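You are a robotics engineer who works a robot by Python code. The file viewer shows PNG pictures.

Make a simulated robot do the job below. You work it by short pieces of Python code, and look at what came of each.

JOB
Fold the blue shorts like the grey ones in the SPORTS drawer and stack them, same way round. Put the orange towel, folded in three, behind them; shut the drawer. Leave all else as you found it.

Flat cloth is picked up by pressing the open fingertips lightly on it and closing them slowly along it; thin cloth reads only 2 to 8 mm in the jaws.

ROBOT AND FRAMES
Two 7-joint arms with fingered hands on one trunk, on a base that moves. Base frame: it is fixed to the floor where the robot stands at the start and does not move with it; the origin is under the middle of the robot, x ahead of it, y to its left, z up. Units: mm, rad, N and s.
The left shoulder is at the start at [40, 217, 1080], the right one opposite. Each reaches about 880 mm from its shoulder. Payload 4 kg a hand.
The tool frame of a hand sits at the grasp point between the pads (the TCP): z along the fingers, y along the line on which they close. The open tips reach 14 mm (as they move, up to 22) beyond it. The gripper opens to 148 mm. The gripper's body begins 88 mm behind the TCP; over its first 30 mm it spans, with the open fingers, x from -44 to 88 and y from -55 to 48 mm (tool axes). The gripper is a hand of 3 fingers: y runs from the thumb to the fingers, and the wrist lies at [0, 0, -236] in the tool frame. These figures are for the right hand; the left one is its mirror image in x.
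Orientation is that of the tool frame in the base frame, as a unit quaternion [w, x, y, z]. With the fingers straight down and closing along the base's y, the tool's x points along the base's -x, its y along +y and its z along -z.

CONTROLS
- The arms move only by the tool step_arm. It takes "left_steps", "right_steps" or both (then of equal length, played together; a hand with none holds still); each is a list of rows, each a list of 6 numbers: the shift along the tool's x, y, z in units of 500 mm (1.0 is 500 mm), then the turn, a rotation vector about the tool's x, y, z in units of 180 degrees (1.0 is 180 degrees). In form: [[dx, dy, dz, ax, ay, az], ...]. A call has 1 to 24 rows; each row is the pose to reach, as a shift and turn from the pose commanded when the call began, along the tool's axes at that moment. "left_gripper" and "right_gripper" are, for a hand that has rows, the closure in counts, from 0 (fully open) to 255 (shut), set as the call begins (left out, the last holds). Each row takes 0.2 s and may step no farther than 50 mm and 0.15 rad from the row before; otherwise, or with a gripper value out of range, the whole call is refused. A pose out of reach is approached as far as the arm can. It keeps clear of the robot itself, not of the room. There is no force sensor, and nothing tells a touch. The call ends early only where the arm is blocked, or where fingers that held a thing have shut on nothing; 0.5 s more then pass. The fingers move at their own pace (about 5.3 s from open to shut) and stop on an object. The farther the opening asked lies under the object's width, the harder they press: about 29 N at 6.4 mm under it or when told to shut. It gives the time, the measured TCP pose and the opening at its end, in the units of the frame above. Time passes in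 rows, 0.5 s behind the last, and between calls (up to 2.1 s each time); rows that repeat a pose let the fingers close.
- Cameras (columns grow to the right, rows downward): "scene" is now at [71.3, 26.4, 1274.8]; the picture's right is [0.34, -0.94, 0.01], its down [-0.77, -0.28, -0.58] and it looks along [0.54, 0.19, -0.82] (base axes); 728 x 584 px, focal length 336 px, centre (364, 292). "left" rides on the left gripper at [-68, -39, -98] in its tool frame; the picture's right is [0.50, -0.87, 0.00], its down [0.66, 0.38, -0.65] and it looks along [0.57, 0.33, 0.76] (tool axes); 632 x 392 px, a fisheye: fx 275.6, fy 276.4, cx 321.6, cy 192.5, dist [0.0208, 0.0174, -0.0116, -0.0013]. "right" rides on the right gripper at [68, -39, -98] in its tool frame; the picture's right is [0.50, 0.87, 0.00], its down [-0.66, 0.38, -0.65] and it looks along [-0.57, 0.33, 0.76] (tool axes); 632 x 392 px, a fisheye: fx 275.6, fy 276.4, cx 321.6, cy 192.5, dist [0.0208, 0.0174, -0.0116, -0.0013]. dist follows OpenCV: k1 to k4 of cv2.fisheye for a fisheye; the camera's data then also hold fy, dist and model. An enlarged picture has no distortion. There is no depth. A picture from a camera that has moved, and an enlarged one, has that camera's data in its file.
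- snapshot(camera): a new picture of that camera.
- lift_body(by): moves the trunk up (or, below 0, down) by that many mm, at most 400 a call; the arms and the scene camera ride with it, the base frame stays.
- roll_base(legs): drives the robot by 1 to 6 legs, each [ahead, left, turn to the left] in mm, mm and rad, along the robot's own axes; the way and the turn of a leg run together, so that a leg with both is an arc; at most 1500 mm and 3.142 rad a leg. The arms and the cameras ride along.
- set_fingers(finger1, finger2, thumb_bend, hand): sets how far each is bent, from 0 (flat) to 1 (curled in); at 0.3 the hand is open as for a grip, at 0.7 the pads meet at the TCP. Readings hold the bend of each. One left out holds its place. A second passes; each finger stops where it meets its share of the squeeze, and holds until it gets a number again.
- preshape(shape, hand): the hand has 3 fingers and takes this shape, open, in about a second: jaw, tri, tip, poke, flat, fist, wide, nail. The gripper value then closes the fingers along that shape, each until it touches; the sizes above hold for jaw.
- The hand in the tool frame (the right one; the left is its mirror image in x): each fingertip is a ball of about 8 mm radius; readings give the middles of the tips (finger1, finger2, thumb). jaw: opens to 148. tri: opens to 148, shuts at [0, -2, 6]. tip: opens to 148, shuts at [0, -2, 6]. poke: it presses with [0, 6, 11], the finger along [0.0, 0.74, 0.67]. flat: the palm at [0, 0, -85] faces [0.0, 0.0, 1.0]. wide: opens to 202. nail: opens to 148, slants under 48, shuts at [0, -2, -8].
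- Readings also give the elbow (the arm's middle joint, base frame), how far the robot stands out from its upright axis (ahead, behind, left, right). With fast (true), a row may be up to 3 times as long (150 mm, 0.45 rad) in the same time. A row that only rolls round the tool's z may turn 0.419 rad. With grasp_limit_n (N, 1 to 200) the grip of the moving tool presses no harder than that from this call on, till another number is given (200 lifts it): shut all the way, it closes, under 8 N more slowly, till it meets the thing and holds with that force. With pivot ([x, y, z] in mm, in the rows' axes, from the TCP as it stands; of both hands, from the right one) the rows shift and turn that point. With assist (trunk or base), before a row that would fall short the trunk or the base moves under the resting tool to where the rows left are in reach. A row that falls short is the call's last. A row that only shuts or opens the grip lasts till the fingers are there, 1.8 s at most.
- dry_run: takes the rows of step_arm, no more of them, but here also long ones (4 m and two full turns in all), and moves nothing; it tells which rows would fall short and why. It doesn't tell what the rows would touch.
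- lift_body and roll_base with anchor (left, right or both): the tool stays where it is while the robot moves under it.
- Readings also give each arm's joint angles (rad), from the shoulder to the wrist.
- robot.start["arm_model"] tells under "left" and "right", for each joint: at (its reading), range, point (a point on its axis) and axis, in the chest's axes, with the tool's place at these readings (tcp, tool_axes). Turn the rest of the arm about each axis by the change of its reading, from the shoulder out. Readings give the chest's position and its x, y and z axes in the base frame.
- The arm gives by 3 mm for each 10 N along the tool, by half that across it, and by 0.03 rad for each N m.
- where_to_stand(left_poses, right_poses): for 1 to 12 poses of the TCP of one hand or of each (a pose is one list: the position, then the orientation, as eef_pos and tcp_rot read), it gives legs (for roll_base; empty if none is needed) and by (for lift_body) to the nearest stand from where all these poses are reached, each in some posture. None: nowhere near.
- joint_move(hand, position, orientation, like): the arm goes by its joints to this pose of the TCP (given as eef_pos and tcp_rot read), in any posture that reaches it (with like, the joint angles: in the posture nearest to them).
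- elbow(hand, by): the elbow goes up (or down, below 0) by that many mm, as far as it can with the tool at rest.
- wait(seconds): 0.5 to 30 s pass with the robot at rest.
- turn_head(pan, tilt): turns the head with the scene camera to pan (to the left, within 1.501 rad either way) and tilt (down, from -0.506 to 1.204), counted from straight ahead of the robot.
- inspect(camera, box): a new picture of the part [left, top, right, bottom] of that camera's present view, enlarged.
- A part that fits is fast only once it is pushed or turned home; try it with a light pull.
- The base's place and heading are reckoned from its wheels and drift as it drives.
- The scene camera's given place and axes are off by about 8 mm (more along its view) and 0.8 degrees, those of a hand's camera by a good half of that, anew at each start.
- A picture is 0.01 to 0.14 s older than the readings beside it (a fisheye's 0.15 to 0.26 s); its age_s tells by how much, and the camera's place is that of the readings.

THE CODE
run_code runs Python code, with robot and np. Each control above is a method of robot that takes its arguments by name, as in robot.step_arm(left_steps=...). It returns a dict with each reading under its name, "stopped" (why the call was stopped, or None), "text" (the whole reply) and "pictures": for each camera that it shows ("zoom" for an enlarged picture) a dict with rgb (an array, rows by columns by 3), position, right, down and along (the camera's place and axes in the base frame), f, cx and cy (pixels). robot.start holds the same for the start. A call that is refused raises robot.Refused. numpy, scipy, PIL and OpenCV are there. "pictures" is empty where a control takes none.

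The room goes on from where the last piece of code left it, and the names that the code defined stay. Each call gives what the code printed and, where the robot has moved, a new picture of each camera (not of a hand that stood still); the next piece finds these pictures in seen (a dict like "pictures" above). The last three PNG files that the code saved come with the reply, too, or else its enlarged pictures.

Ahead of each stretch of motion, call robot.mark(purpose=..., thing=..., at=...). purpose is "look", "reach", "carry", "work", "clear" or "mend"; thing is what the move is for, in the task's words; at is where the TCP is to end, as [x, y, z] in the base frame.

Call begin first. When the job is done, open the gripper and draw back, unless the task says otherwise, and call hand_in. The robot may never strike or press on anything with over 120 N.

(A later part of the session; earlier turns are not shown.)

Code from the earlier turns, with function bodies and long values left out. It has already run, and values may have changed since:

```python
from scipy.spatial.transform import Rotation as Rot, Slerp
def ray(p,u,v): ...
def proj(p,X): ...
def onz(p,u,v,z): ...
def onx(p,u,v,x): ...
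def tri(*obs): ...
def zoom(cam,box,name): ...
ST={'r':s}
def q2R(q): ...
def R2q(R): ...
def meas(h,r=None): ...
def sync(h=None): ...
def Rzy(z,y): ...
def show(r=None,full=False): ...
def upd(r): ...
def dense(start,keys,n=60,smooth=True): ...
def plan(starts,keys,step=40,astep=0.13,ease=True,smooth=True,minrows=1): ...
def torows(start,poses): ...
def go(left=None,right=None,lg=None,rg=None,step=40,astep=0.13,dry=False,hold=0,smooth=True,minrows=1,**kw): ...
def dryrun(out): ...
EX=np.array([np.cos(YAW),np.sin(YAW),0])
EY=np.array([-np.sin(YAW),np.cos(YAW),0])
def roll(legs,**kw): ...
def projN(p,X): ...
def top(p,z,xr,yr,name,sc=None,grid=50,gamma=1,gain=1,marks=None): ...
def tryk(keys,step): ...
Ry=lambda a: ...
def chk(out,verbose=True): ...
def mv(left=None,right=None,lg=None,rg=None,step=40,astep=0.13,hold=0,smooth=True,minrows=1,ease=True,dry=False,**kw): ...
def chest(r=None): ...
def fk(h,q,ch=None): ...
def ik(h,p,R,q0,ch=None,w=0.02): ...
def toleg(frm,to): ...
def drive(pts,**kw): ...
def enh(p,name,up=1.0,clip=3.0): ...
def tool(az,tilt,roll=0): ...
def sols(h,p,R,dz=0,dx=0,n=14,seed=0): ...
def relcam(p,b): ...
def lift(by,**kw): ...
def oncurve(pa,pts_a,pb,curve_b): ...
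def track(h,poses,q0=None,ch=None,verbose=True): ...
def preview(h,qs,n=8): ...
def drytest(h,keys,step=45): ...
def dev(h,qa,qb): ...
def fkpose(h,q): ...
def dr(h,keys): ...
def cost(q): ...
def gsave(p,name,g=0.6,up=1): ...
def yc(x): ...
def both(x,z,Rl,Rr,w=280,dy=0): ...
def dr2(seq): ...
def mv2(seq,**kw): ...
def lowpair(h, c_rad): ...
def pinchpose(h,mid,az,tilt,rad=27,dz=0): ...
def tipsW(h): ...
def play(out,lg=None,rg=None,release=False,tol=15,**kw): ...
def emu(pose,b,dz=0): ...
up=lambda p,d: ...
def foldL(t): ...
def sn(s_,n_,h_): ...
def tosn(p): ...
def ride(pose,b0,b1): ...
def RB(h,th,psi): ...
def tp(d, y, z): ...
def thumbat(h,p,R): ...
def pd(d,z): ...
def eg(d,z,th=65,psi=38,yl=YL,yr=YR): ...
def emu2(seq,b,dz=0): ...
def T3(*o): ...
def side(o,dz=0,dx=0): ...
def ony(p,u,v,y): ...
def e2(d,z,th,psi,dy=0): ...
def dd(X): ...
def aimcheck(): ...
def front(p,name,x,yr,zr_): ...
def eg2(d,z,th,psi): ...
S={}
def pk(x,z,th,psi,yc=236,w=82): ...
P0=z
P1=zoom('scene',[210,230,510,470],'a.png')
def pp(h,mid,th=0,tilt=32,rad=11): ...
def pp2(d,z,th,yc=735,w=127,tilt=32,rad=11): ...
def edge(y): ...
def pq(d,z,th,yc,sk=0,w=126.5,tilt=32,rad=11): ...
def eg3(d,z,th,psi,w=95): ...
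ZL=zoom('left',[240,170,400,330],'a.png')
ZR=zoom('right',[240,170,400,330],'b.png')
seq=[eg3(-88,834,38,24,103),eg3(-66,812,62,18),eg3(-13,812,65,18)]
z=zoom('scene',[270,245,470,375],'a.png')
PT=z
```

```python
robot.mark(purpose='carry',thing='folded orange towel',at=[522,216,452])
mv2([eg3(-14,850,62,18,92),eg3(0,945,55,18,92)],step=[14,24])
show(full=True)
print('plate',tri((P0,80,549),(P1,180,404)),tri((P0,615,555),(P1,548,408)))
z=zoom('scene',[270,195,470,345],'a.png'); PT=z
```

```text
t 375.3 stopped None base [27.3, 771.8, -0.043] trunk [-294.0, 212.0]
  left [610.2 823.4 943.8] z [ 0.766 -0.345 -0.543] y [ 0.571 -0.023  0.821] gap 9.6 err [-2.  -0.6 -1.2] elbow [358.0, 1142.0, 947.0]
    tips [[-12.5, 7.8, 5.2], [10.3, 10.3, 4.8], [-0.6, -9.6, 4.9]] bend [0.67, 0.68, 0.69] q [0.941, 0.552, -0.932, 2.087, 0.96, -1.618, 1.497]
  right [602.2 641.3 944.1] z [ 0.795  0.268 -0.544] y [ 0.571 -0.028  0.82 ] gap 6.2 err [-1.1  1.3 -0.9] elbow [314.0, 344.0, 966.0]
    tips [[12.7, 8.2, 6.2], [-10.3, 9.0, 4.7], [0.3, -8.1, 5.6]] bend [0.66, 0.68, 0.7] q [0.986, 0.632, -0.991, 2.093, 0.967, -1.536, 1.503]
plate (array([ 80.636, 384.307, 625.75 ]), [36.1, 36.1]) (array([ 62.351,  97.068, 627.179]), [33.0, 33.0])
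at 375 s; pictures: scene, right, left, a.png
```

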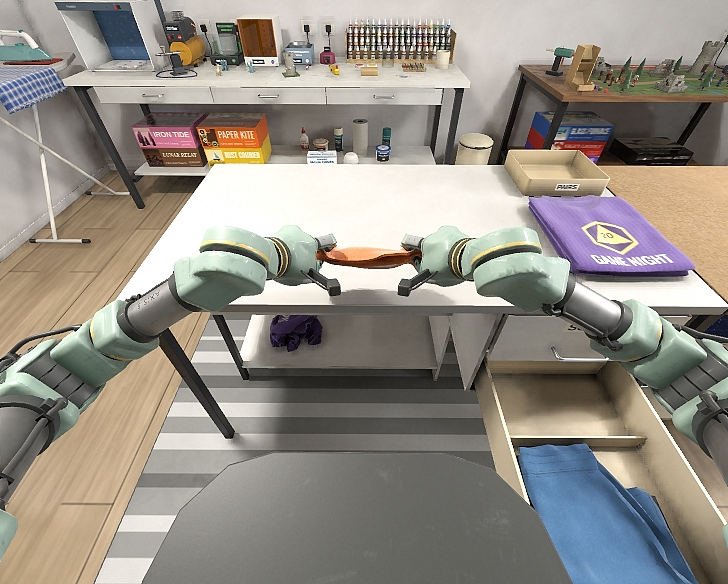

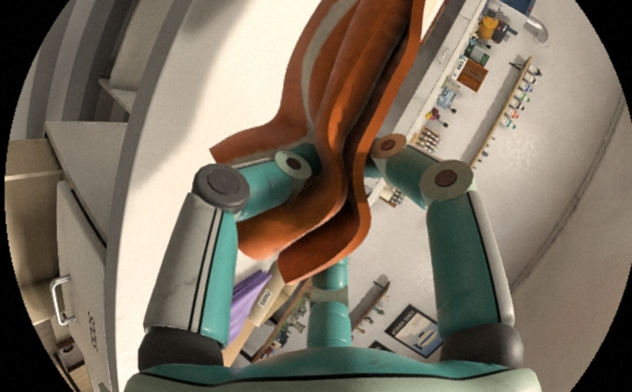

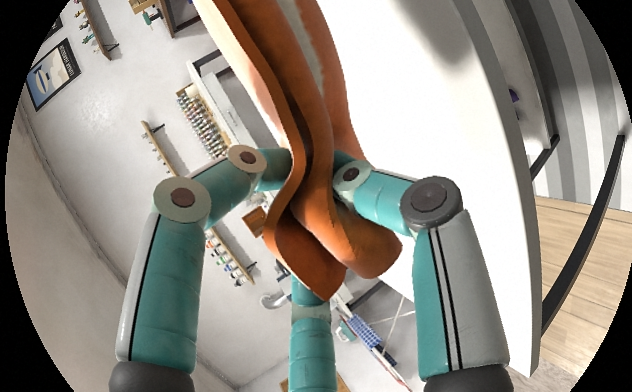

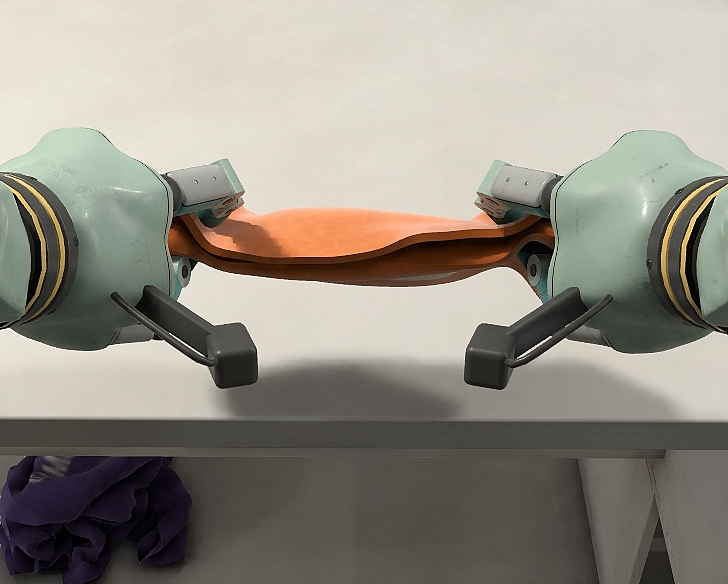

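```python
def pt(x,z,th,psi,yc=216,w=92):
    c=np.array([536,yc,0.])+EX*(x-536)+[0,0,z]
    return (c+w*EY,RB('left',th,psi)),(c-w*EY,RB('right',th,psi))
B=[-238,256,-0.048]
for dz in (-285,-260):
    print(dz,dr2(emu2([pt(440,610,58,18),pt(520,540,60,18),pt(548,490,56,18),pt(522,452,32,16),pt(522,468,30,16),pt(470,560,30,16)],B,dz)))
drive([[-245,725,-0.048],[-240,256,-0.048]])
sync(); show(full=True)
```

```text
-285 ['every row is in reach']
-260 ['every row is in reach']
[[-269.89   -59.137   -0.005]
 [  27.498 -468.22     0.   ]]
t 381.0 stopped None base [-248.8, 260.1, -0.061] trunk [-294.0, 212.0]
  left [339.4 302.2 940.8] z [ 0.761 -0.354 -0.544] y [ 0.572 -0.031  0.82 ] gap 9.6 err [0. 0. 0.] elbow [87.0, 628.0, 949.0]
    tips [[-12.5, 7.8, 5.2], [10.3, 10.3, 4.8], [-0.6, -9.6, 4.9]] bend [0.67, 0.68, 0.69] q [0.942, 0.564, -0.93, 2.166, 0.976, -1.688, 1.559]
  right [329.  119.9 940.4] z [ 0.796  0.26  -0.547] y [ 0.573 -0.035  0.819] gap 6.2 err [0. 0. 0.] elbow [32.0, -178.0, 969.0]
    tips [[12.7, 8.2, 6.2], [-10.3, 9.0, 4.7], [0.3, -8.1, 5.6]] bend [0.66, 0.68, 0.7] q [0.988, 0.649, -0.988, 2.173, 0.979, -1.597, 1.56]
at 381 s; pictures: scene, right, left
```

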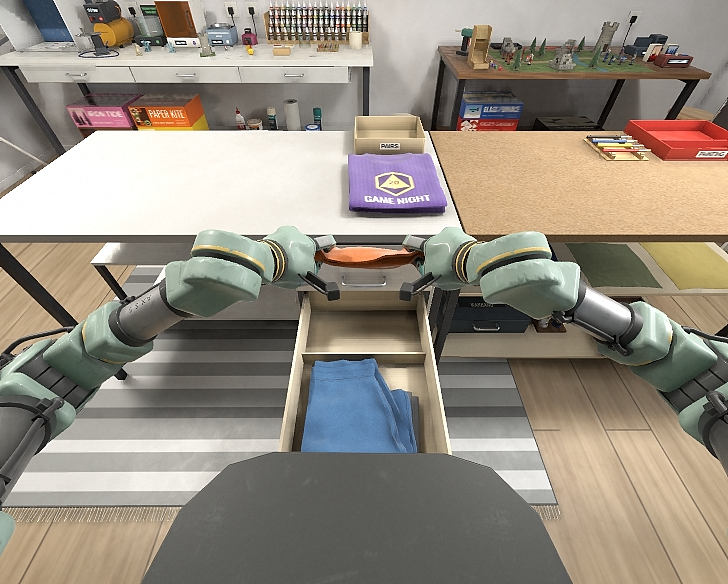

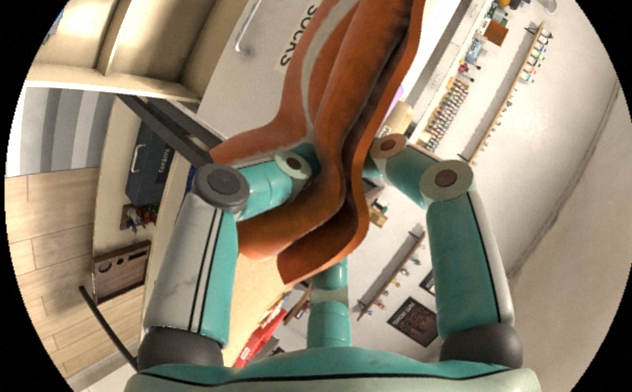

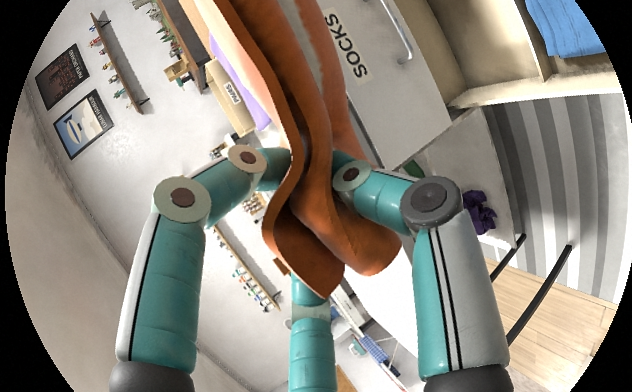

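```python
P2=zoom('scene',[260,270,470,460],'a.png')
lift(-280); show()
P3=zoom('scene',[230,200,500,420],'b.png')
```

```text
t 385.2 stopped None base [-248.8, 260.0, -0.061] trunk [-14.0, 492.0]
  left [339.  302.5 661.9] z [ 0.76  -0.356 -0.544] y [ 0.573 -0.031  0.819] gap 9.6 err [0. 0. 0.] elbow [87.9, 628.0, 670.0]
  right [328.8 120.5 661.5] z [ 0.796  0.26  -0.547] y [ 0.573 -0.035  0.819] gap 6.2 err [0. 0. 0.] elbow [32.0, -178.0, 690.0]
at 385 s; pictures: scene, right, left, a.png, b.png
```

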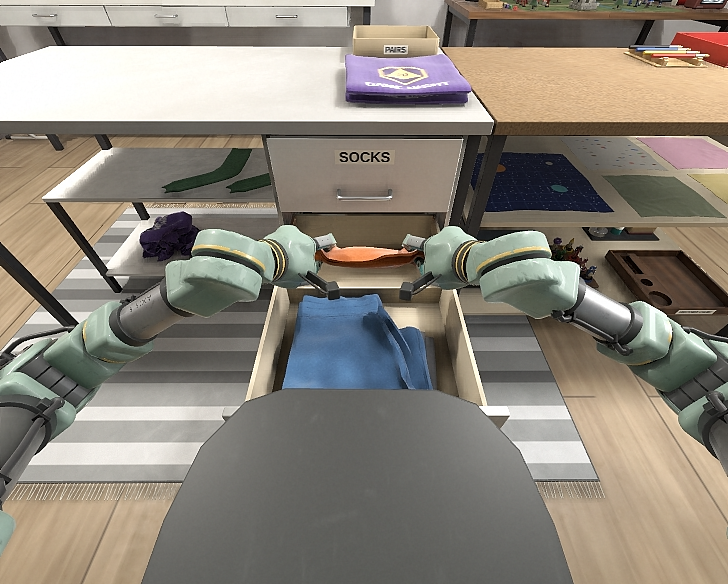

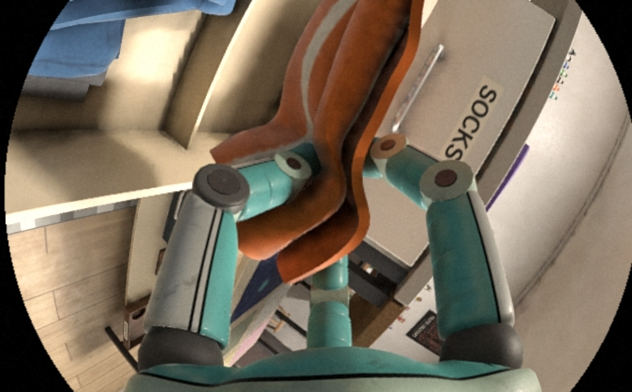

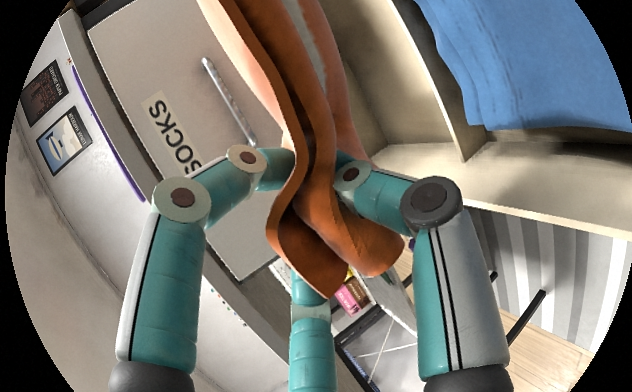

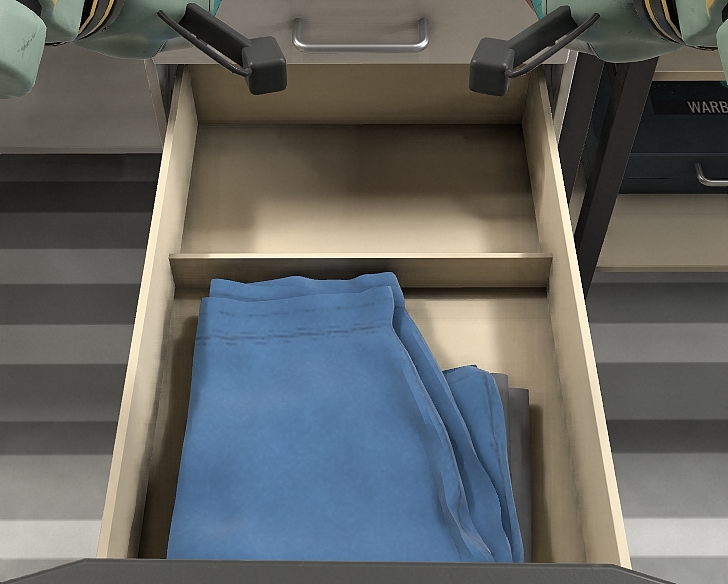

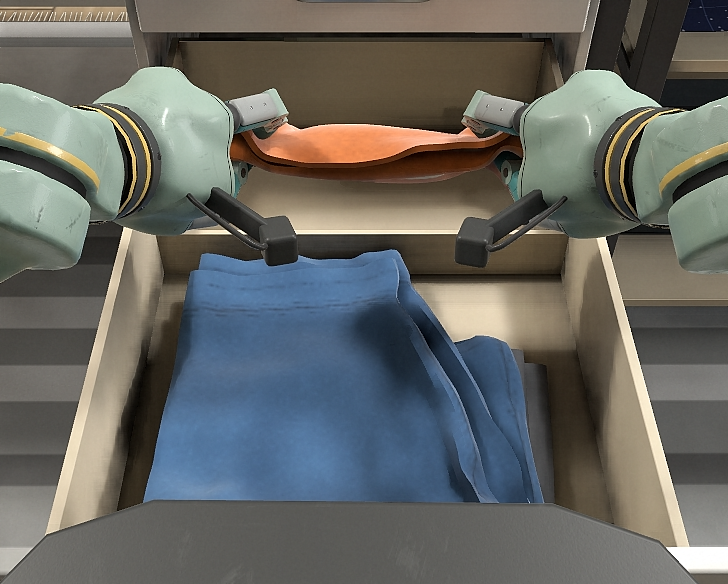

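```python
for c in ['scene','left','right']:
    S[c]=robot.snapshot(camera=c)['pictures'][c]
print('div top',onz(P2,169,256,473).round(),onz(P2,552,256,473).round(),onz(P3,400,232,473).round())
print('div bot R',tri((P2,548,288),(P3,561,275)))
print('back',onz(P2,198,124,424).round(),onz(P2,522,124,424).round())
print('back top',onz(P3,179,42,534).round(),onz(P3,544,41,534).round())
print('handle',onz(P2,360,47,643).round())
print('div L by left cam',tri((P2,169,256),(S['left'],487,146)),tri((P2,175,289),(S['left'],465,161)), 'back L',tri((P2,198,124),(S['left'],387,144)))
print('div R by right cam',tri((P2,552,256),(S['right'],188,150)),tri((P2,548,288),(S['right'],163,134)))
ZR=zoom('right',[130,0,370,240],'a.png'); ZL=zoom('left',[280,0,520,240],'b.png')
```

```text
div top [443. 401. 473.] [419.  28. 473.] [430. 180. 473.]
div bot R (array([417.356,  25.582, 418.073]), [0.3, 0.3])
back [654. 389. 424.] [631.  16. 424.]
back top [656. 388. 534.] [635.  15. 534.]
handle [549. 208. 643.]
div L by left cam (array([484.37 , 420.33 , 387.344]), [14.3, 14.3]) (array([390.252, 381.34 , 510.921]), [9.8, 9.8]) back L (array([654.87 , 387.149, 424.362]), [1.7, 1.7])
div R by right cam (array([415.304,  31.127, 481.259]), [1.4, 1.4]) (array([404.907,  31.749, 441.441]), [1.7, 1.7])
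at 385 s; pictures: a.png, b.png
```

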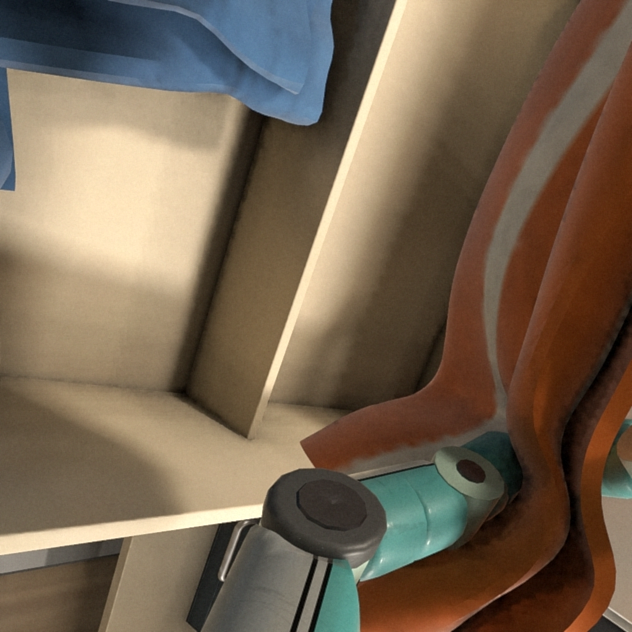

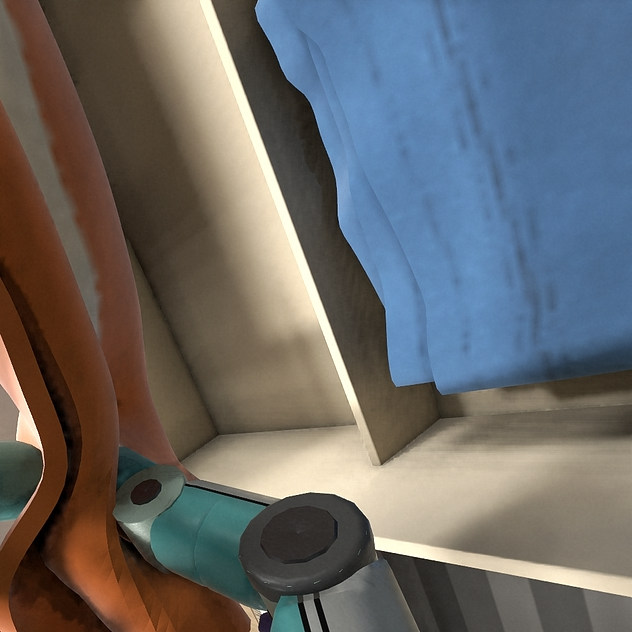

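```python
print('div top L',tri((P2,169,256),(ZL,377,464)),'bot L',tri((P2,175,289),(ZL,440,418)),'back L',tri((P2,198,124),(ZL,218,434)))
print('div top R',tri((P2,552,256),(ZR,250,437)),'bot R',tri((P2,548,288),(ZR,186,392)))
pR,RR=meas('right')
for dy in (-35,-45,-55,-65):
    X=ony(ZR,302,443,pR[1]+dy); print('corner',dy,(X-pR).round(),np.linalg.norm(X-pR).round())
for uv in [(438,372),(470,240),(520,110),(580,0)]:
    o,d=ray(ZR,*uv)
    # point of the ray 92 mm from the line through both grips
    ts=np.arange(60,300,1.); Q=o+ts[:,None]*d-pR; r=np.hypot(Q@EX,Q[:,2]); i=np.where((r>92)&(Q[:,2]<0))[0][0]; print(uv,Q[i].round())
# hand clearance model
def handpts(h,r):
    sx=1 if h=='right' else -1; k=46.5+(r-12)*0.3; P=[]
    for a in (-90,30,150):
        u=np.array([np.cos(np.radians(a)),np.sin(np.radians(a)),0]); zk=-40 if a==-90 else -50
        pts=[u*r+[0,0,6],u*k+[0,0,zk],u*36+[0,0,-90]]
        for p0,p1 in zip(pts,pts[1:]): P+=[(p0+(p1-p0)*t,10 if t>0 or p0 is not pts[0] else 8) for t in np.linspace(0,1,6)]
    for z in (-92,-110,-130):
        for a in range(0,360,20): P.append((np.array([40*np.cos(np.radians(a)),-3+47*np.sin(np.radians(a)),z]),5))
    P.append((np.array([68*sx,-37,-100.]),16))
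    for z in range(-150,-260,-20): P.append((np.array([0,0,z*1.]),45))
    return P
def boxd(X,lo,hi): return np.linalg.norm(np.maximum(0,np.maximum(np.array(lo)-X,X-np.array(hi))))
ang=-0.06; DX=np.array([np.cos(ang),np.sin(ang),0]); DY=np.array([-np.sin(ang),np.cos(ang),0]); DO=np.array([431,214,0.])
BOX={'divider':([-3,-190,420],[3,190,477]),'floor':([-340,-190,400],[215,190,424]),'wallL':([-340,186,420],[215,195,536]),'wallR':([-340,-195,420],[215,-186,536]),'socks':([148,-210,584],[600,210,800]),'handle':([112,-66,636],[150,66,650]),'shorts':([-310,-130,424],[-10,165,478]),'panel':([-368,-210,400],[-340,210,577])}
def clear(pose,h,r):
    out={}
    for q,rad in handpts(h,r):
        X=pose[0]+pose[1].apply(q)-DO; X=np.array([X@DX,X@DY,X[2]])
        for n,(lo,hi) in BOX.items(): out[n]=min(out.get(n,999),boxd(X,lo,hi)-rad)
    return {n:round(v) for n,v in out.items() if v<40}
def pt(x,z,th,psi,yc=0,w=92):
    c=DO+DX*(x-431)+DY*yc+[0,0,z]; Rz=Rot.from_rotvec([0,0,ang+0.048])
    return (c+w*DY,Rz*RB('left',th,psi)),(c-w*DY,Rz*RB('right',th,psi))
for a,r in [((440,610,56,18),12),((520,545,58,18),12),((552,495,55,18),12),((538,470,44,17),12),((524,452,32,16),12),((524,468,30,16),49),((500,510,30,16),49),((460,580,30,16),49)]:
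    p=pt(*a); print(a,r,clear(p[0],'left',r))
```

```text
div top L (array([445.776, 402.534, 468.048]), [0.4, 0.4]) bot L (array([443.068, 403.358, 413.128]), [0.1, 0.1]) back L (array([658.028, 389.097, 420.032]), [0.3, 0.3])
div top R (array([416.895,  30.604, 478.968]), [1.5, 1.5]) bot R (array([416.959,  27.61 , 423.01 ]), [2.6, 2.6])
corner -35 [ 22. -34. -88.] 98.0
corner -45 [  39.  -44. -104.] 119.0
corner -55 [  57.  -54. -120.] 143.0
corner -65 [  75.  -66. -136.] 168.0
(438, 372) [ 58.   3. -72.]
(470, 240) [ 53.  48. -77.]
(520, 110) [ 53.  88. -78.]
(580, 0) [ 58. 120. -77.]
(440, 610, 56, 18) 12 {}
(520, 545, 58, 18) 12 {'wallL': 38}
(552, 495, 55, 18) 12 {'divider': 28, 'wallL': 15, 'shorts': 35}
(538, 470, 44, 17) 12 {'divider': 17, 'floor': 25, 'wallL': 15, 'shorts': 24}
(524, 452, 32, 16) 12 {'divider': 13, 'floor': 9, 'wallL': 17, 'shorts': 21}
(524, 468, 30, 16) 49 {'divider': 11, 'floor': 7, 'wallL': 22, 'shorts': 23}
(500, 510, 30, 16) 49 {'divider': 13, 'wallL': 27, 'shorts': 22}
(460, 580, 30, 16) 49 {}
at 385 s; pictures: none, as the robot has not moved
```

```python
K=[(450,612,58,18),(538,552,62,18),(570,516,62,17),(555,489,54,17),(538,469,43,17),(524,454,33,16)]
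for a in K: print(a,clear(pt(*a)[0],'left',12))
seq=[pt(*a) for a in K]
print(mv2(seq,step=[26,22,15,11,10,9],dry=True))
mv2(seq[:4],step=[26,22,15,11])
show(full=True)
z=zoom('scene',[260,190,480,366],'a.png'); gsave(z,'a.png',0.7)
for c in ['left','right']:
    S[c]=robot.snapshot(camera=c)['pictures'][c]
gsave(S['left'],'b.png',0.7,1.5); gsave(S['right'],'c.png',0.7,1.5)
```

```text
(450, 612, 58, 18) {}
(538, 552, 62, 18) {'wallL': 38, 'socks': 33}
(570, 516, 62, 17) {'wallL': 21, 'socks': 33}
(555, 489, 54, 17) {'divider': 27, 'floor': 40, 'wallL': 15, 'shorts': 33}
(538, 469, 43, 17) {'divider': 18, 'floor': 24, 'wallL': 15, 'shorts': 25}
(524, 454, 33, 16) {'divider': 13, 'floor': 11, 'wallL': 17, 'shorts': 21}
22 rows: ['every row is in reach']
True
t 389.3 stopped None base [-248.8, 260.0, -0.061] trunk [-14.0, 492.0]
  left [562.  297.9 487.9] z [ 0.755 -0.341 -0.56 ] y [ 0.586 -0.033  0.81 ] gap 9.8 err [ 1.7 -0.5 -1.1] elbow [136.0, 498.0, 686.0]
    tips [[-12.5, 7.8, 5.2], [10.3, 10.3, 4.8], [-0.6, -9.6, 4.9]] bend [0.67, 0.68, 0.69] q [1.087, 0.204, -1.182, 0.742, 0.932, -0.506, 0.635]
  right [551.2 115.5 488.2] z [ 0.79   0.251 -0.56 ] y [ 0.585 -0.036  0.81 ] gap 6.2 err [ 1.9  0.8 -0.8] elbow [106.0, -33.0, 693.0]
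    tips [[12.7, 8.2, 6.2], [-10.3, 9.0, 4.7], [0.3, -8.1, 5.6]] bend [0.66, 0.68, 0.7] q [1.115, 0.22, -1.271, 0.74, 0.969, -0.471, 0.663]
at 389 s; pictures: scene, right, left, a.png, b.png, c.png
```

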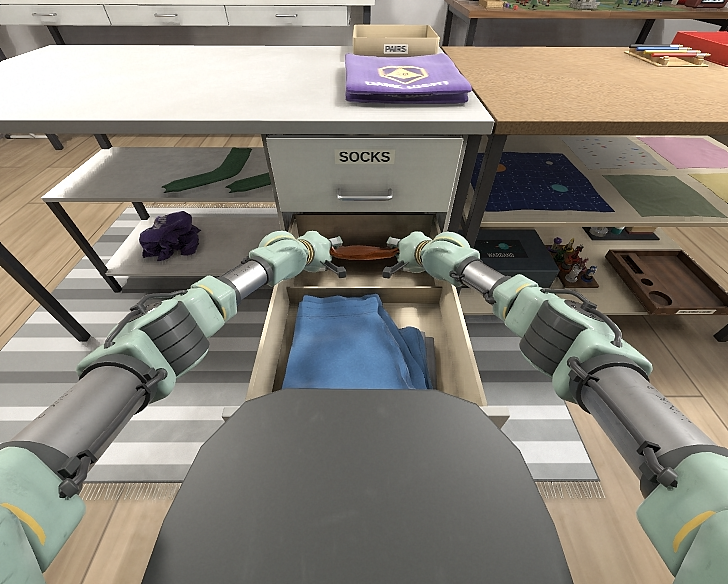

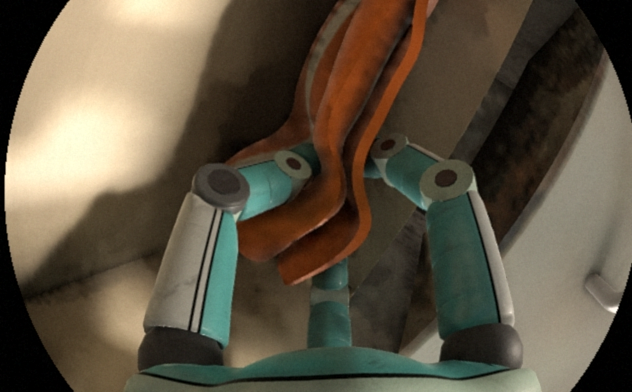

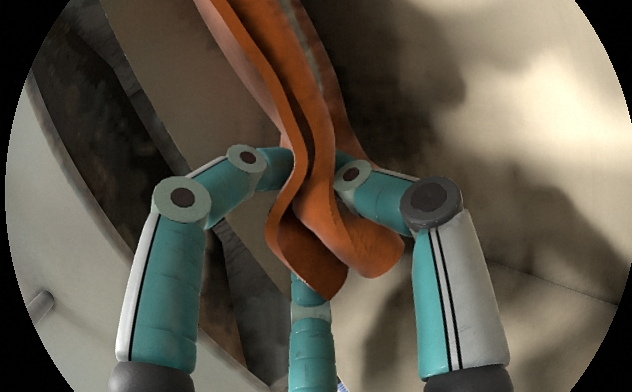

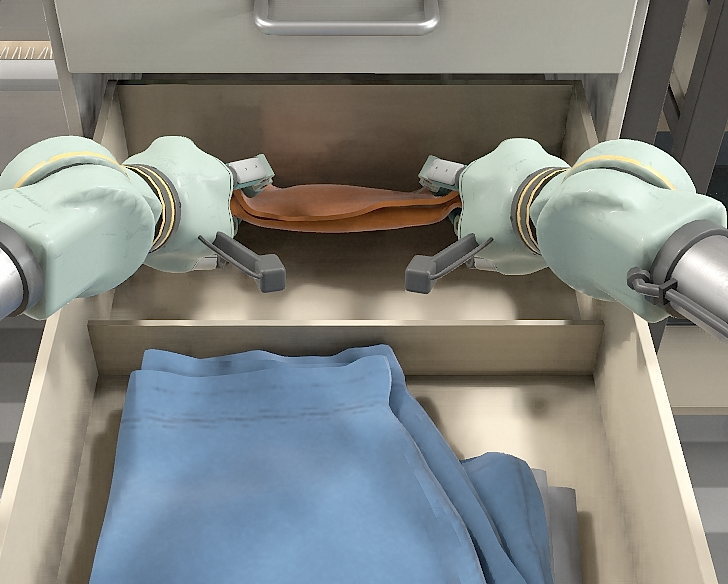

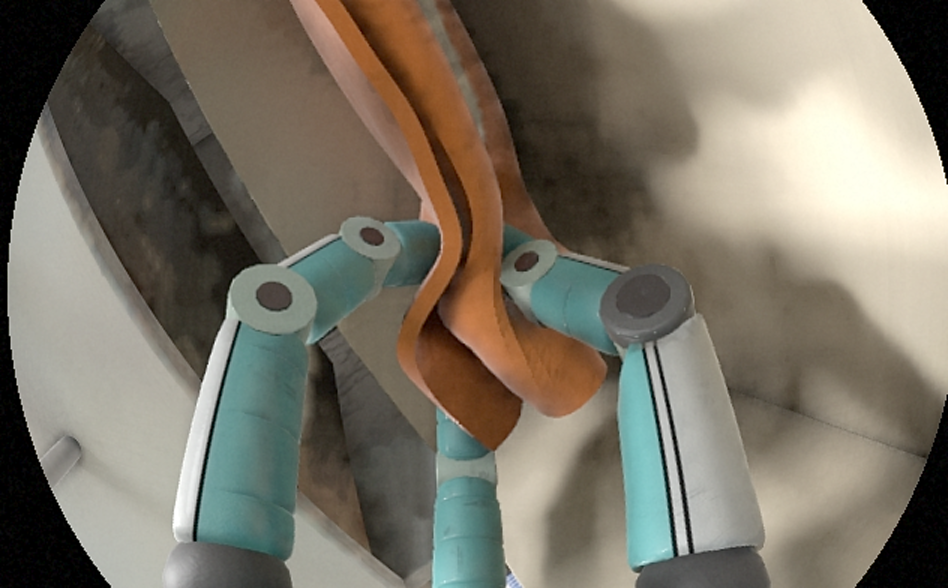

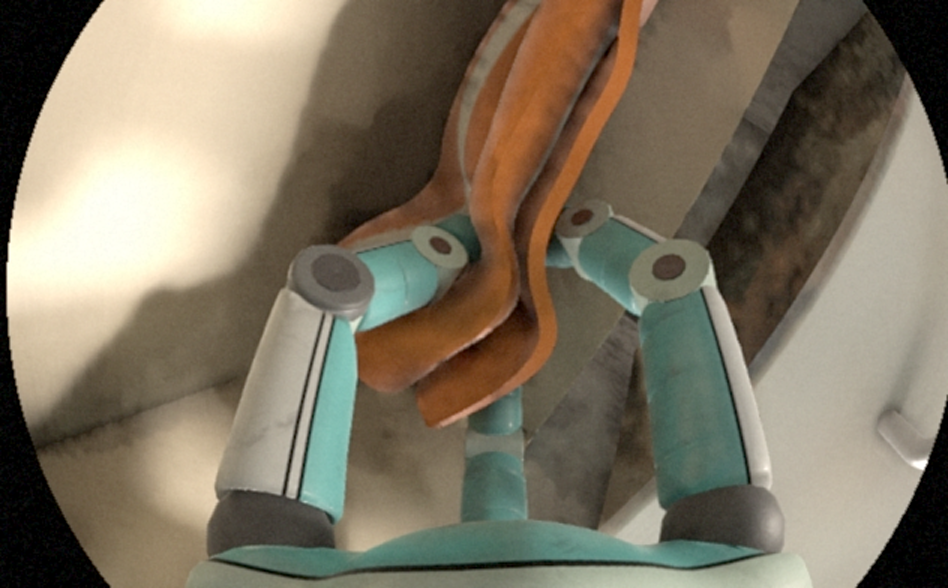

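```python
mv2(seq[4:],step=[10,9])
show()
robot.mark(purpose='clear',thing='folded orange towel',at=[460,212,580])
mv2([pt(523,471,30,16)],lg=115,rg=115,minrows=10,ease=False,hold=1,release=True)
show(full=True)
z=zoom('scene',[260,190,480,366],'a.png'); gsave(z,'a.png',0.7)
for c in ['left','right']:
    S[c]=robot.snapshot(camera=c)['pictures'][c]
gsave(S['left'],'b.png',0.7,1.5); gsave(S['right'],'c.png',0.7,1.5)
```

```text
t 390.9 stopped None base [-248.8, 260.0, -0.061] trunk [-14.0, 492.0]
  left [532.4 299.9 452.7] z [ 0.513 -0.311 -0.8  ] y [ 0.832 -0.049  0.552] gap 9.6 err [ 3.1 -0.4 -1.3] elbow [148.0, 451.0, 714.0]
  right [521.5 117.6 452.4] z [ 0.542  0.243 -0.804] y [ 0.835 -0.049  0.548] gap 6.0 err [ 3.2  1.  -1.6] elbow [123.0, 17.0, 718.0]
t 393.7 stopped None base [-248.9, 260.0, -0.061] trunk [-14.0, 492.0]
  left [531.4 300.2 469.6] z [ 0.466 -0.307 -0.83 ] y [ 0.863 -0.05   0.503] gap 81.2 err [ 3.  -0.1 -1.4] elbow [154.0, 441.0, 731.0]
    tips [[-42.1, 24.6, 6.4], [42.1, 23.8, 5.3], [0.2, -49.3, 5.7]] bend [0.48, 0.48, 0.48] q [1.22, 0.051, -1.089, 0.379, 1.449, -0.965, 0.389]
  right [520.4 117.3 469.3] z [ 0.498  0.246 -0.832] y [ 0.864 -0.051  0.501] gap 81.0 err [ 3.1  0.7 -1.7] elbow [129.0, 26.0, 735.0]
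    tips [[42.1, 24.9, 6.7], [-43.6, 24.4, 5.5], [0.3, -48.1, 4.9]] bend [0.48, 0.48, 0.48] q [1.236, 0.051, -1.168, 0.358, 1.529, -0.949, 0.37]
at 394 s; pictures: scene, right, left, a.png, b.png, c.png
```

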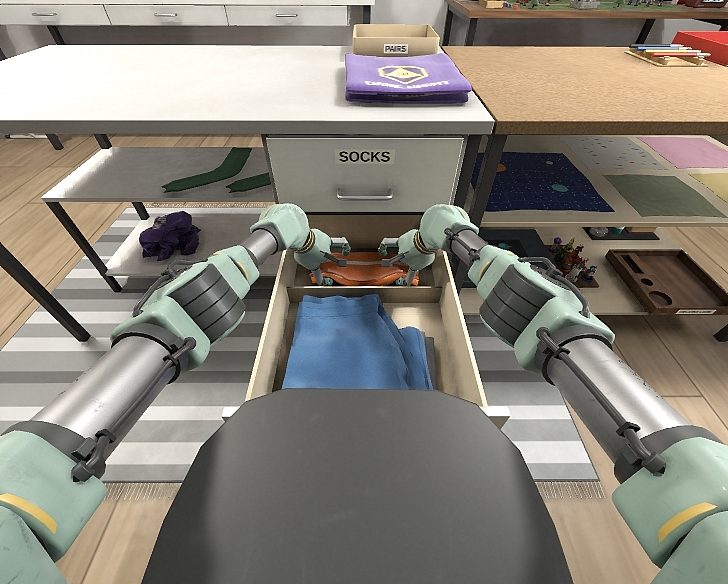

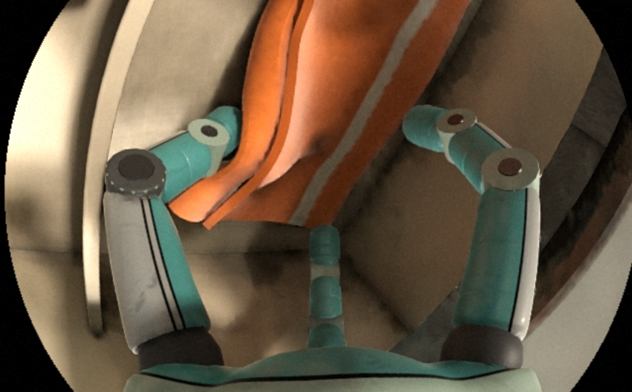

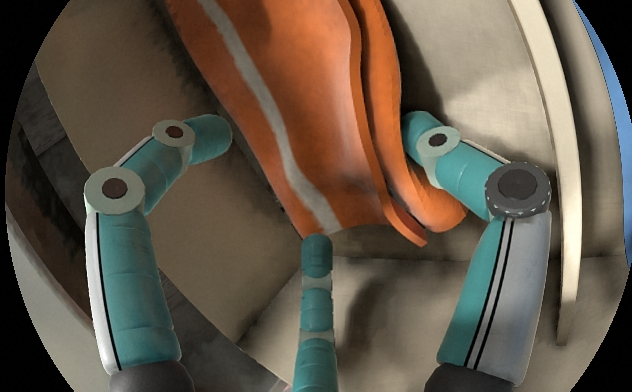

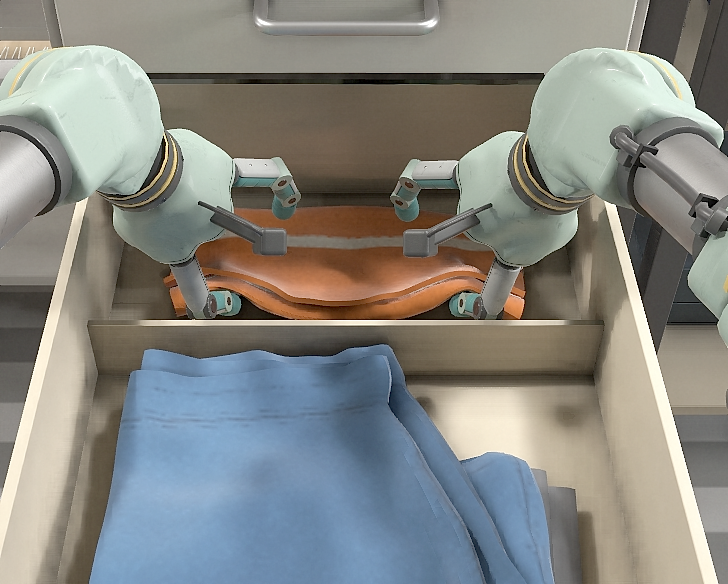

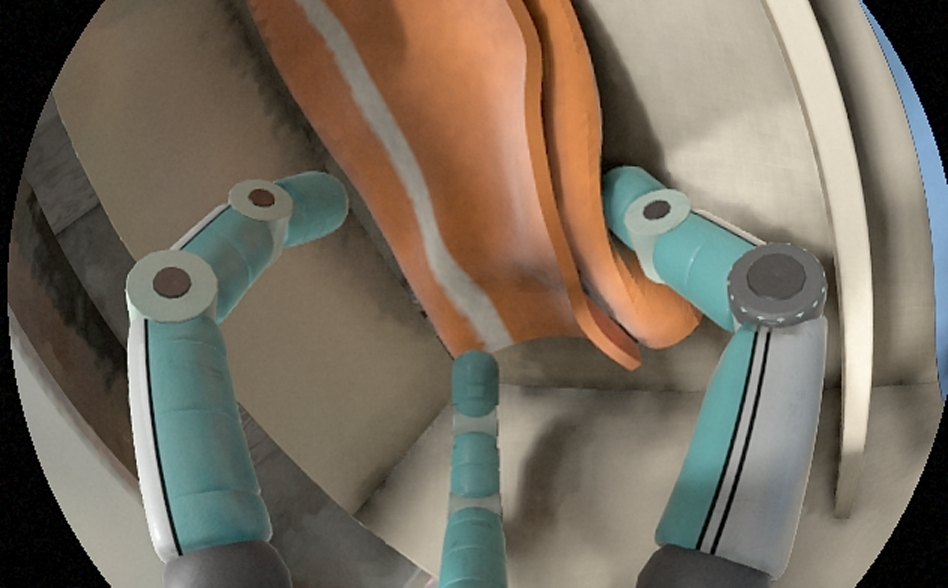

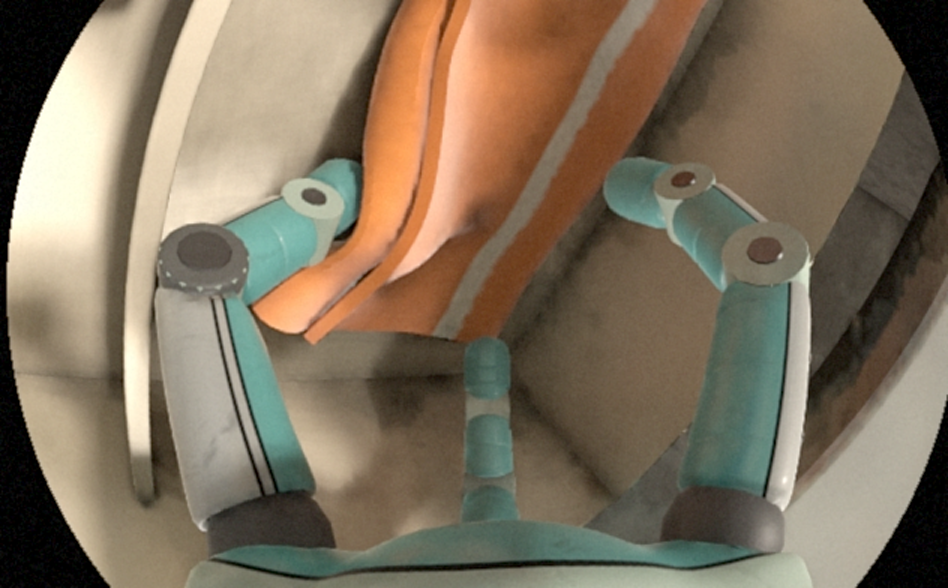

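```python
K=[(522,481,30,16),(512,500,30,16),(490,525,30,16),(440,575,32,16),(370,650,38,18)]
for a in K: print(a,clear(pt(*a)[0],'left',60))
mv2([pt(*K[0])],lg=80,rg=80,minrows=3,ease=False,release=True)
mv2([pt(*a) for a in K[1:]],step=[9,13,22,28],release=True)
show(full=True)
z=zoom('scene',[260,190,480,366],'a.png'); gsave(z,'a.png',0.7); P4=z
for c in ['left','right']:
    S[c]=robot.snapshot(camera=c)['pictures'][c]
gsave(S['left'],'b.png',0.7,1.5); gsave(S['right'],'c.png',0.7,1.5)
```

```text
(522, 481, 30, 16) {'divider': 7, 'floor': 14, 'wallL': 20, 'shorts': 20}
(512, 500, 30, 16) {'divider': 9, 'floor': 33, 'wallL': 21, 'shorts': 19}
(490, 525, 30, 16) {'divider': 7, 'wallL': 29, 'shorts': 15}
(440, 575, 32, 16) {}
(370, 650, 38, 18) {}
t 399.6 stopped None base [-248.8, 260.0, -0.061] trunk [-14.0, 492.0]
  left [373.1 310.3 653.6] z [ 0.568 -0.34  -0.749] y [ 0.785 -0.049  0.618] gap 98.4 err [-2.5  0.8  3.6] elbow [123.0, 638.0, 767.0]
    tips [[-50.8, 28.7, 6.2], [51.2, 29.1, 6.6], [0.0, -58.5, 5.5]] bend [0.43, 0.43, 0.44] q [1.288, 0.609, -1.203, 1.868, 1.37, -1.511, 1.534]
  right [362.3 126.  653.2] z [ 0.603  0.275 -0.749] y [ 0.786 -0.049  0.616] gap 102.4 err [-2.3  0.2  3.2] elbow [73.0, -174.0, 786.0]
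    tips [[51.1, 29.4, 6.6], [-50.8, 28.7, 5.5], [0.4, -59.2, 6.4]] bend [0.43, 0.43, 0.42] q [1.354, 0.637, -1.3, 1.866, 1.368, -1.421, 1.536]
at 400 s; pictures: scene, right, left, a.png, b.png, c.png
```

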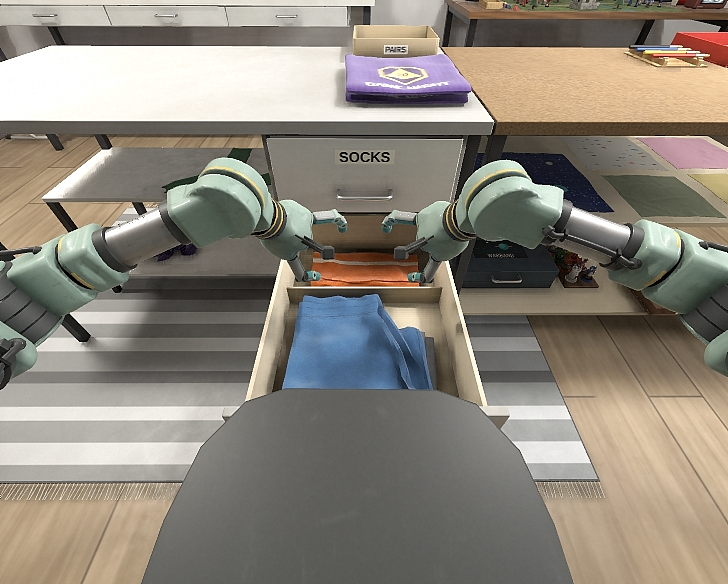

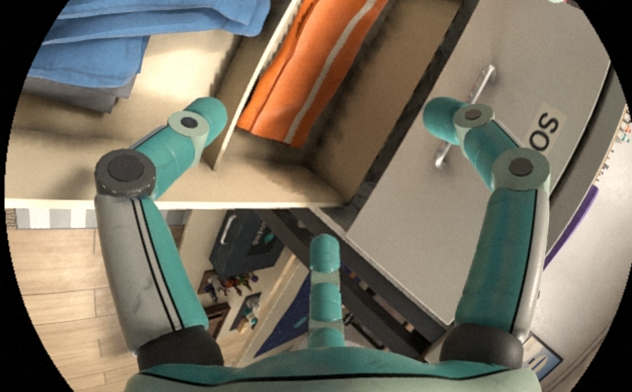

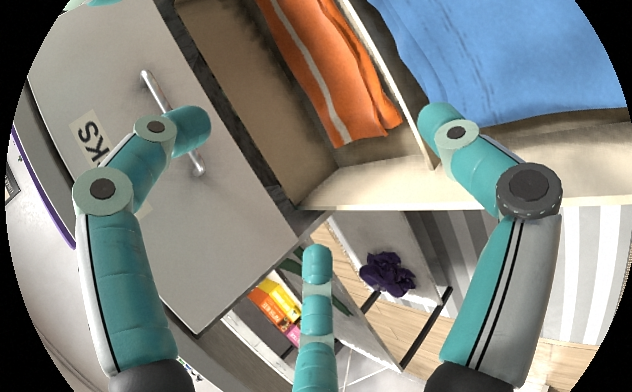

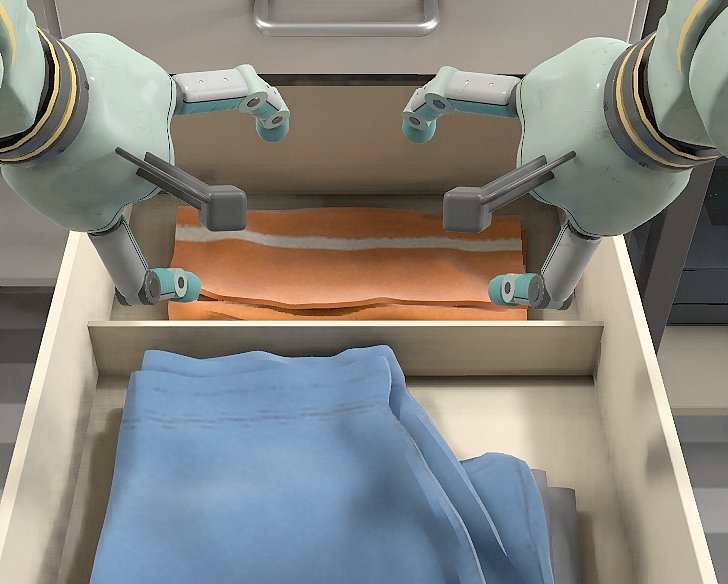

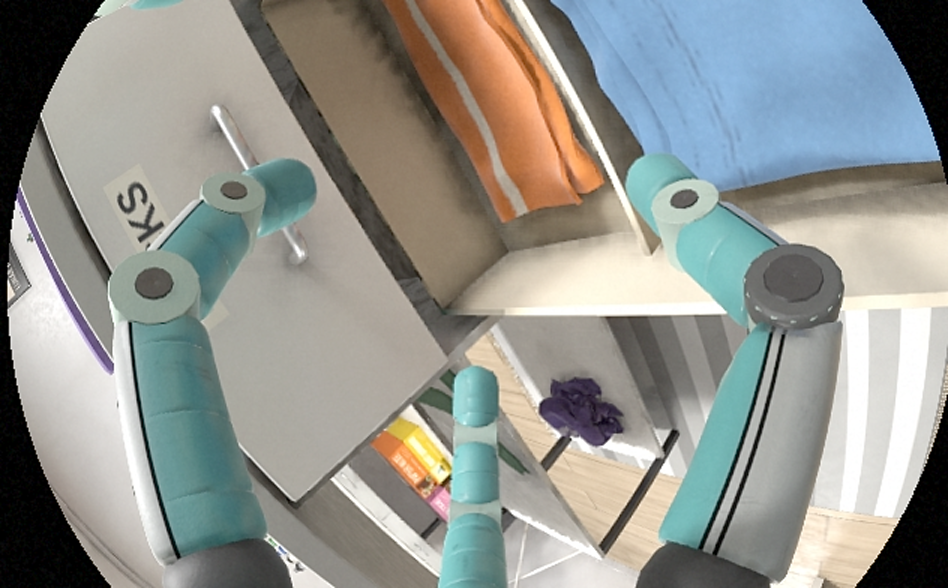

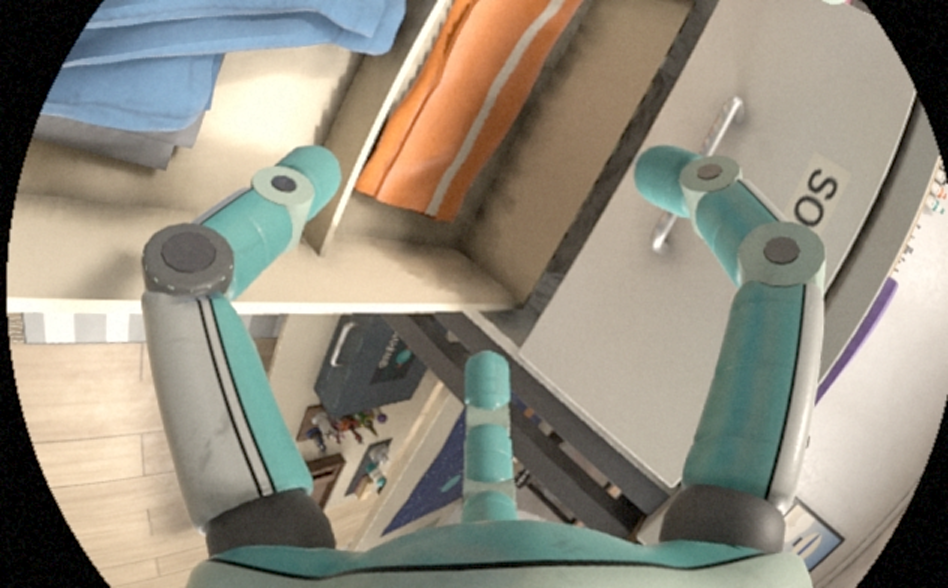

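```python
top(S['left'],437,(400,680),(0,430),'a.png',gamma=0.7)
top(S['right'],437,(400,680),(0,430),'b.png',gamma=0.7)
z=zoom('left',[250,0,430,180],'c.png'); gsave(z,'c.png',0.7); ZL=z
```

```text
at 400 s; pictures: a.png, b.png, c.png
```

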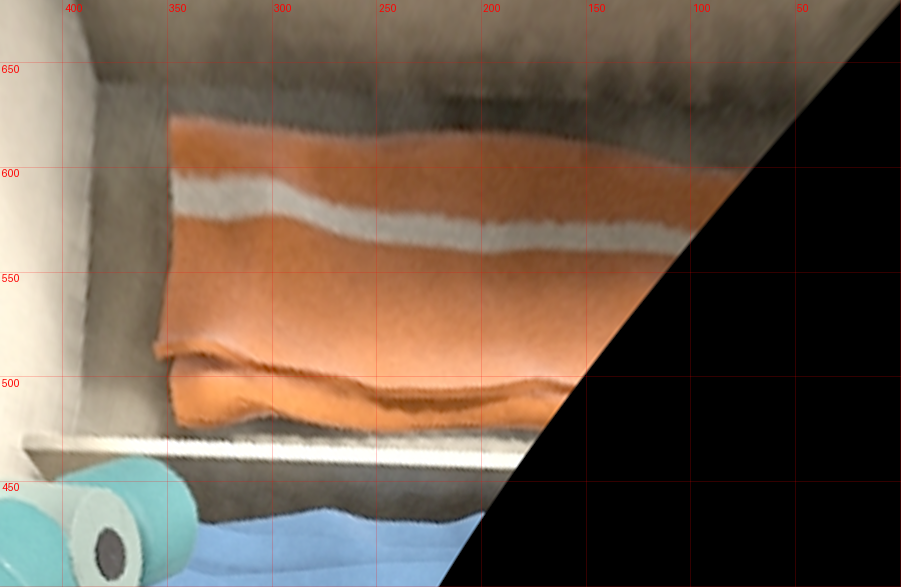

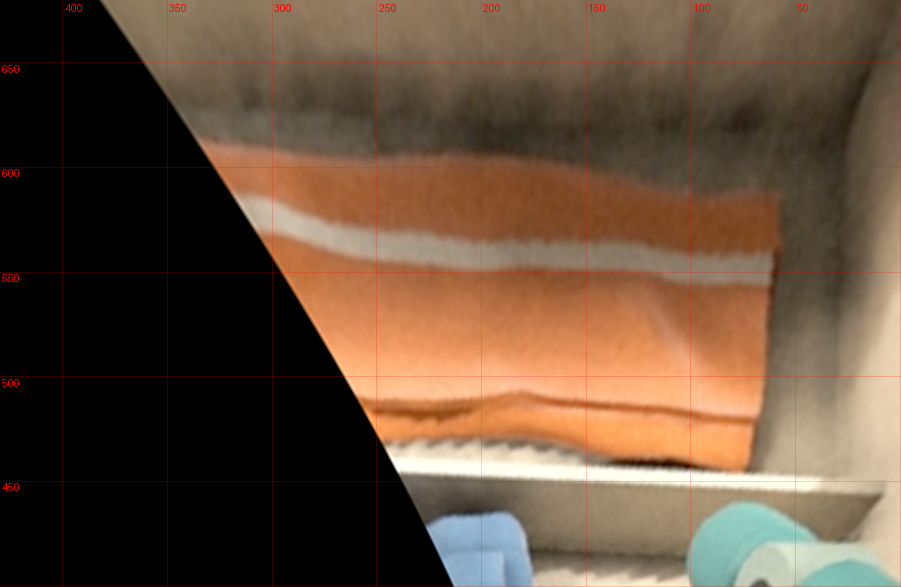

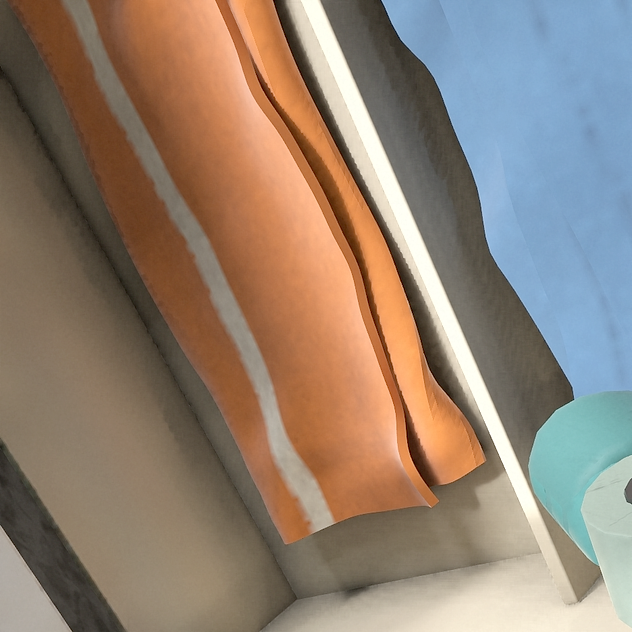

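```python
print({k:v for k,v in ST['r'].items() if 'stand' in k or 'out' in k})
RZ=Rot.from_rotvec([0,0,ang+0.048])
def pu(x,lat,z,th,psi): return (DO+DX*(x-431)+DY*lat+[0,0,z],RZ*RB('right',th,psi))
L=355
pre=[pu(300,-240,660,45,14),pu(170,-345,600,60,10),pu(25,-L,530,72,8)]
print([p[0].round() for p in pre])
print(mv(right=pre,step=32,dry=True))
push=[pu(x,-L,530,72,8) for x in (100,200,300,400,500,585)]
print(dr('right',pre+push))
q=np.array(ST['r']['right_joint angles'])
for p in pre+push:
    q,e,ea=ik('right',p[0],p[1],q); a,Bm,pts,_=fk('right',q); print(q.round(2),round(e,1),pts[3].round())
```

```text
{'stands out': [660.0, 280.0, 480.0, 480.0], "left joints allow a turn about the tool's z of": [4.538, -1.571], "right joints allow a turn about the tool's z of": [1.396, -5.061], 'left hand out of reach, approached as far as the arm can': 'row 3 (row 3: the arm is stretched; short by 6.0 mm and 0.0 rad)', 'right hand out of reach, approached as far as the arm can': 'row 3 (row 3: the arm is stretched; short by 8.0 mm and 0.0 rad)'}
[array([286., -18., 660.]), array([ 150., -115.,  600.]), array([   4., -116.,  530.])]
17 rows: ['right hand would fall short: row 13, 14, 15 (row 13: joint 4 at its end (1 is at the shoulder); short by 30.0 mm and 0.035 rad; another posture of the arm reaches the last pose; with assist the robot looks for a place from which the rows are in reach)']
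False
right hand would fall short: row 3 (row 3: joint 4 at its end (1 is at the shoulder); short by 142.0 mm and 0.192 rad; another posture of the arm reaches the last pose; with assist the robot looks for a place from which the rows are in reach)
[ 1.28  1.13 -1.25  2.27  1.26 -1.32  1.49] 0.0 [ -41. -291.  792.]
[ 1.15  1.68 -1.79  2.46 -0.08 -0.67  1.9 ] 10.6 [-231. -328.  838.]
[ 0.65  1.55 -2.25  2.42 -1.   -1.55  2.74] 0.0 [-218. -328.  805.]
[ 0.81  1.53 -2.11  2.4  -0.84 -1.32  2.61] 0.0 [-202. -328.  801.]
[ 1.01  1.42 -1.99  2.26 -0.61 -1.1   2.48] 0.0 [-159. -323.  785.]
[ 1.16  1.26 -1.94  2.04 -0.47 -0.92  2.41] 0.0 [ -99. -310.  773.]
[ 1.26  1.08 -1.92  1.73 -0.43 -0.72  2.4 ] 0.0 [ -34. -282.  766.]
[ 1.28  0.86 -1.87  1.31 -0.54 -0.47  2.47] 0.0 [  31. -236.  752.]
[ 1.15  0.6  -1.46  0.74 -1.45 -0.06  2.95] 1.0 [  79. -161.  706.]
at 400 s; pictures: scene
```

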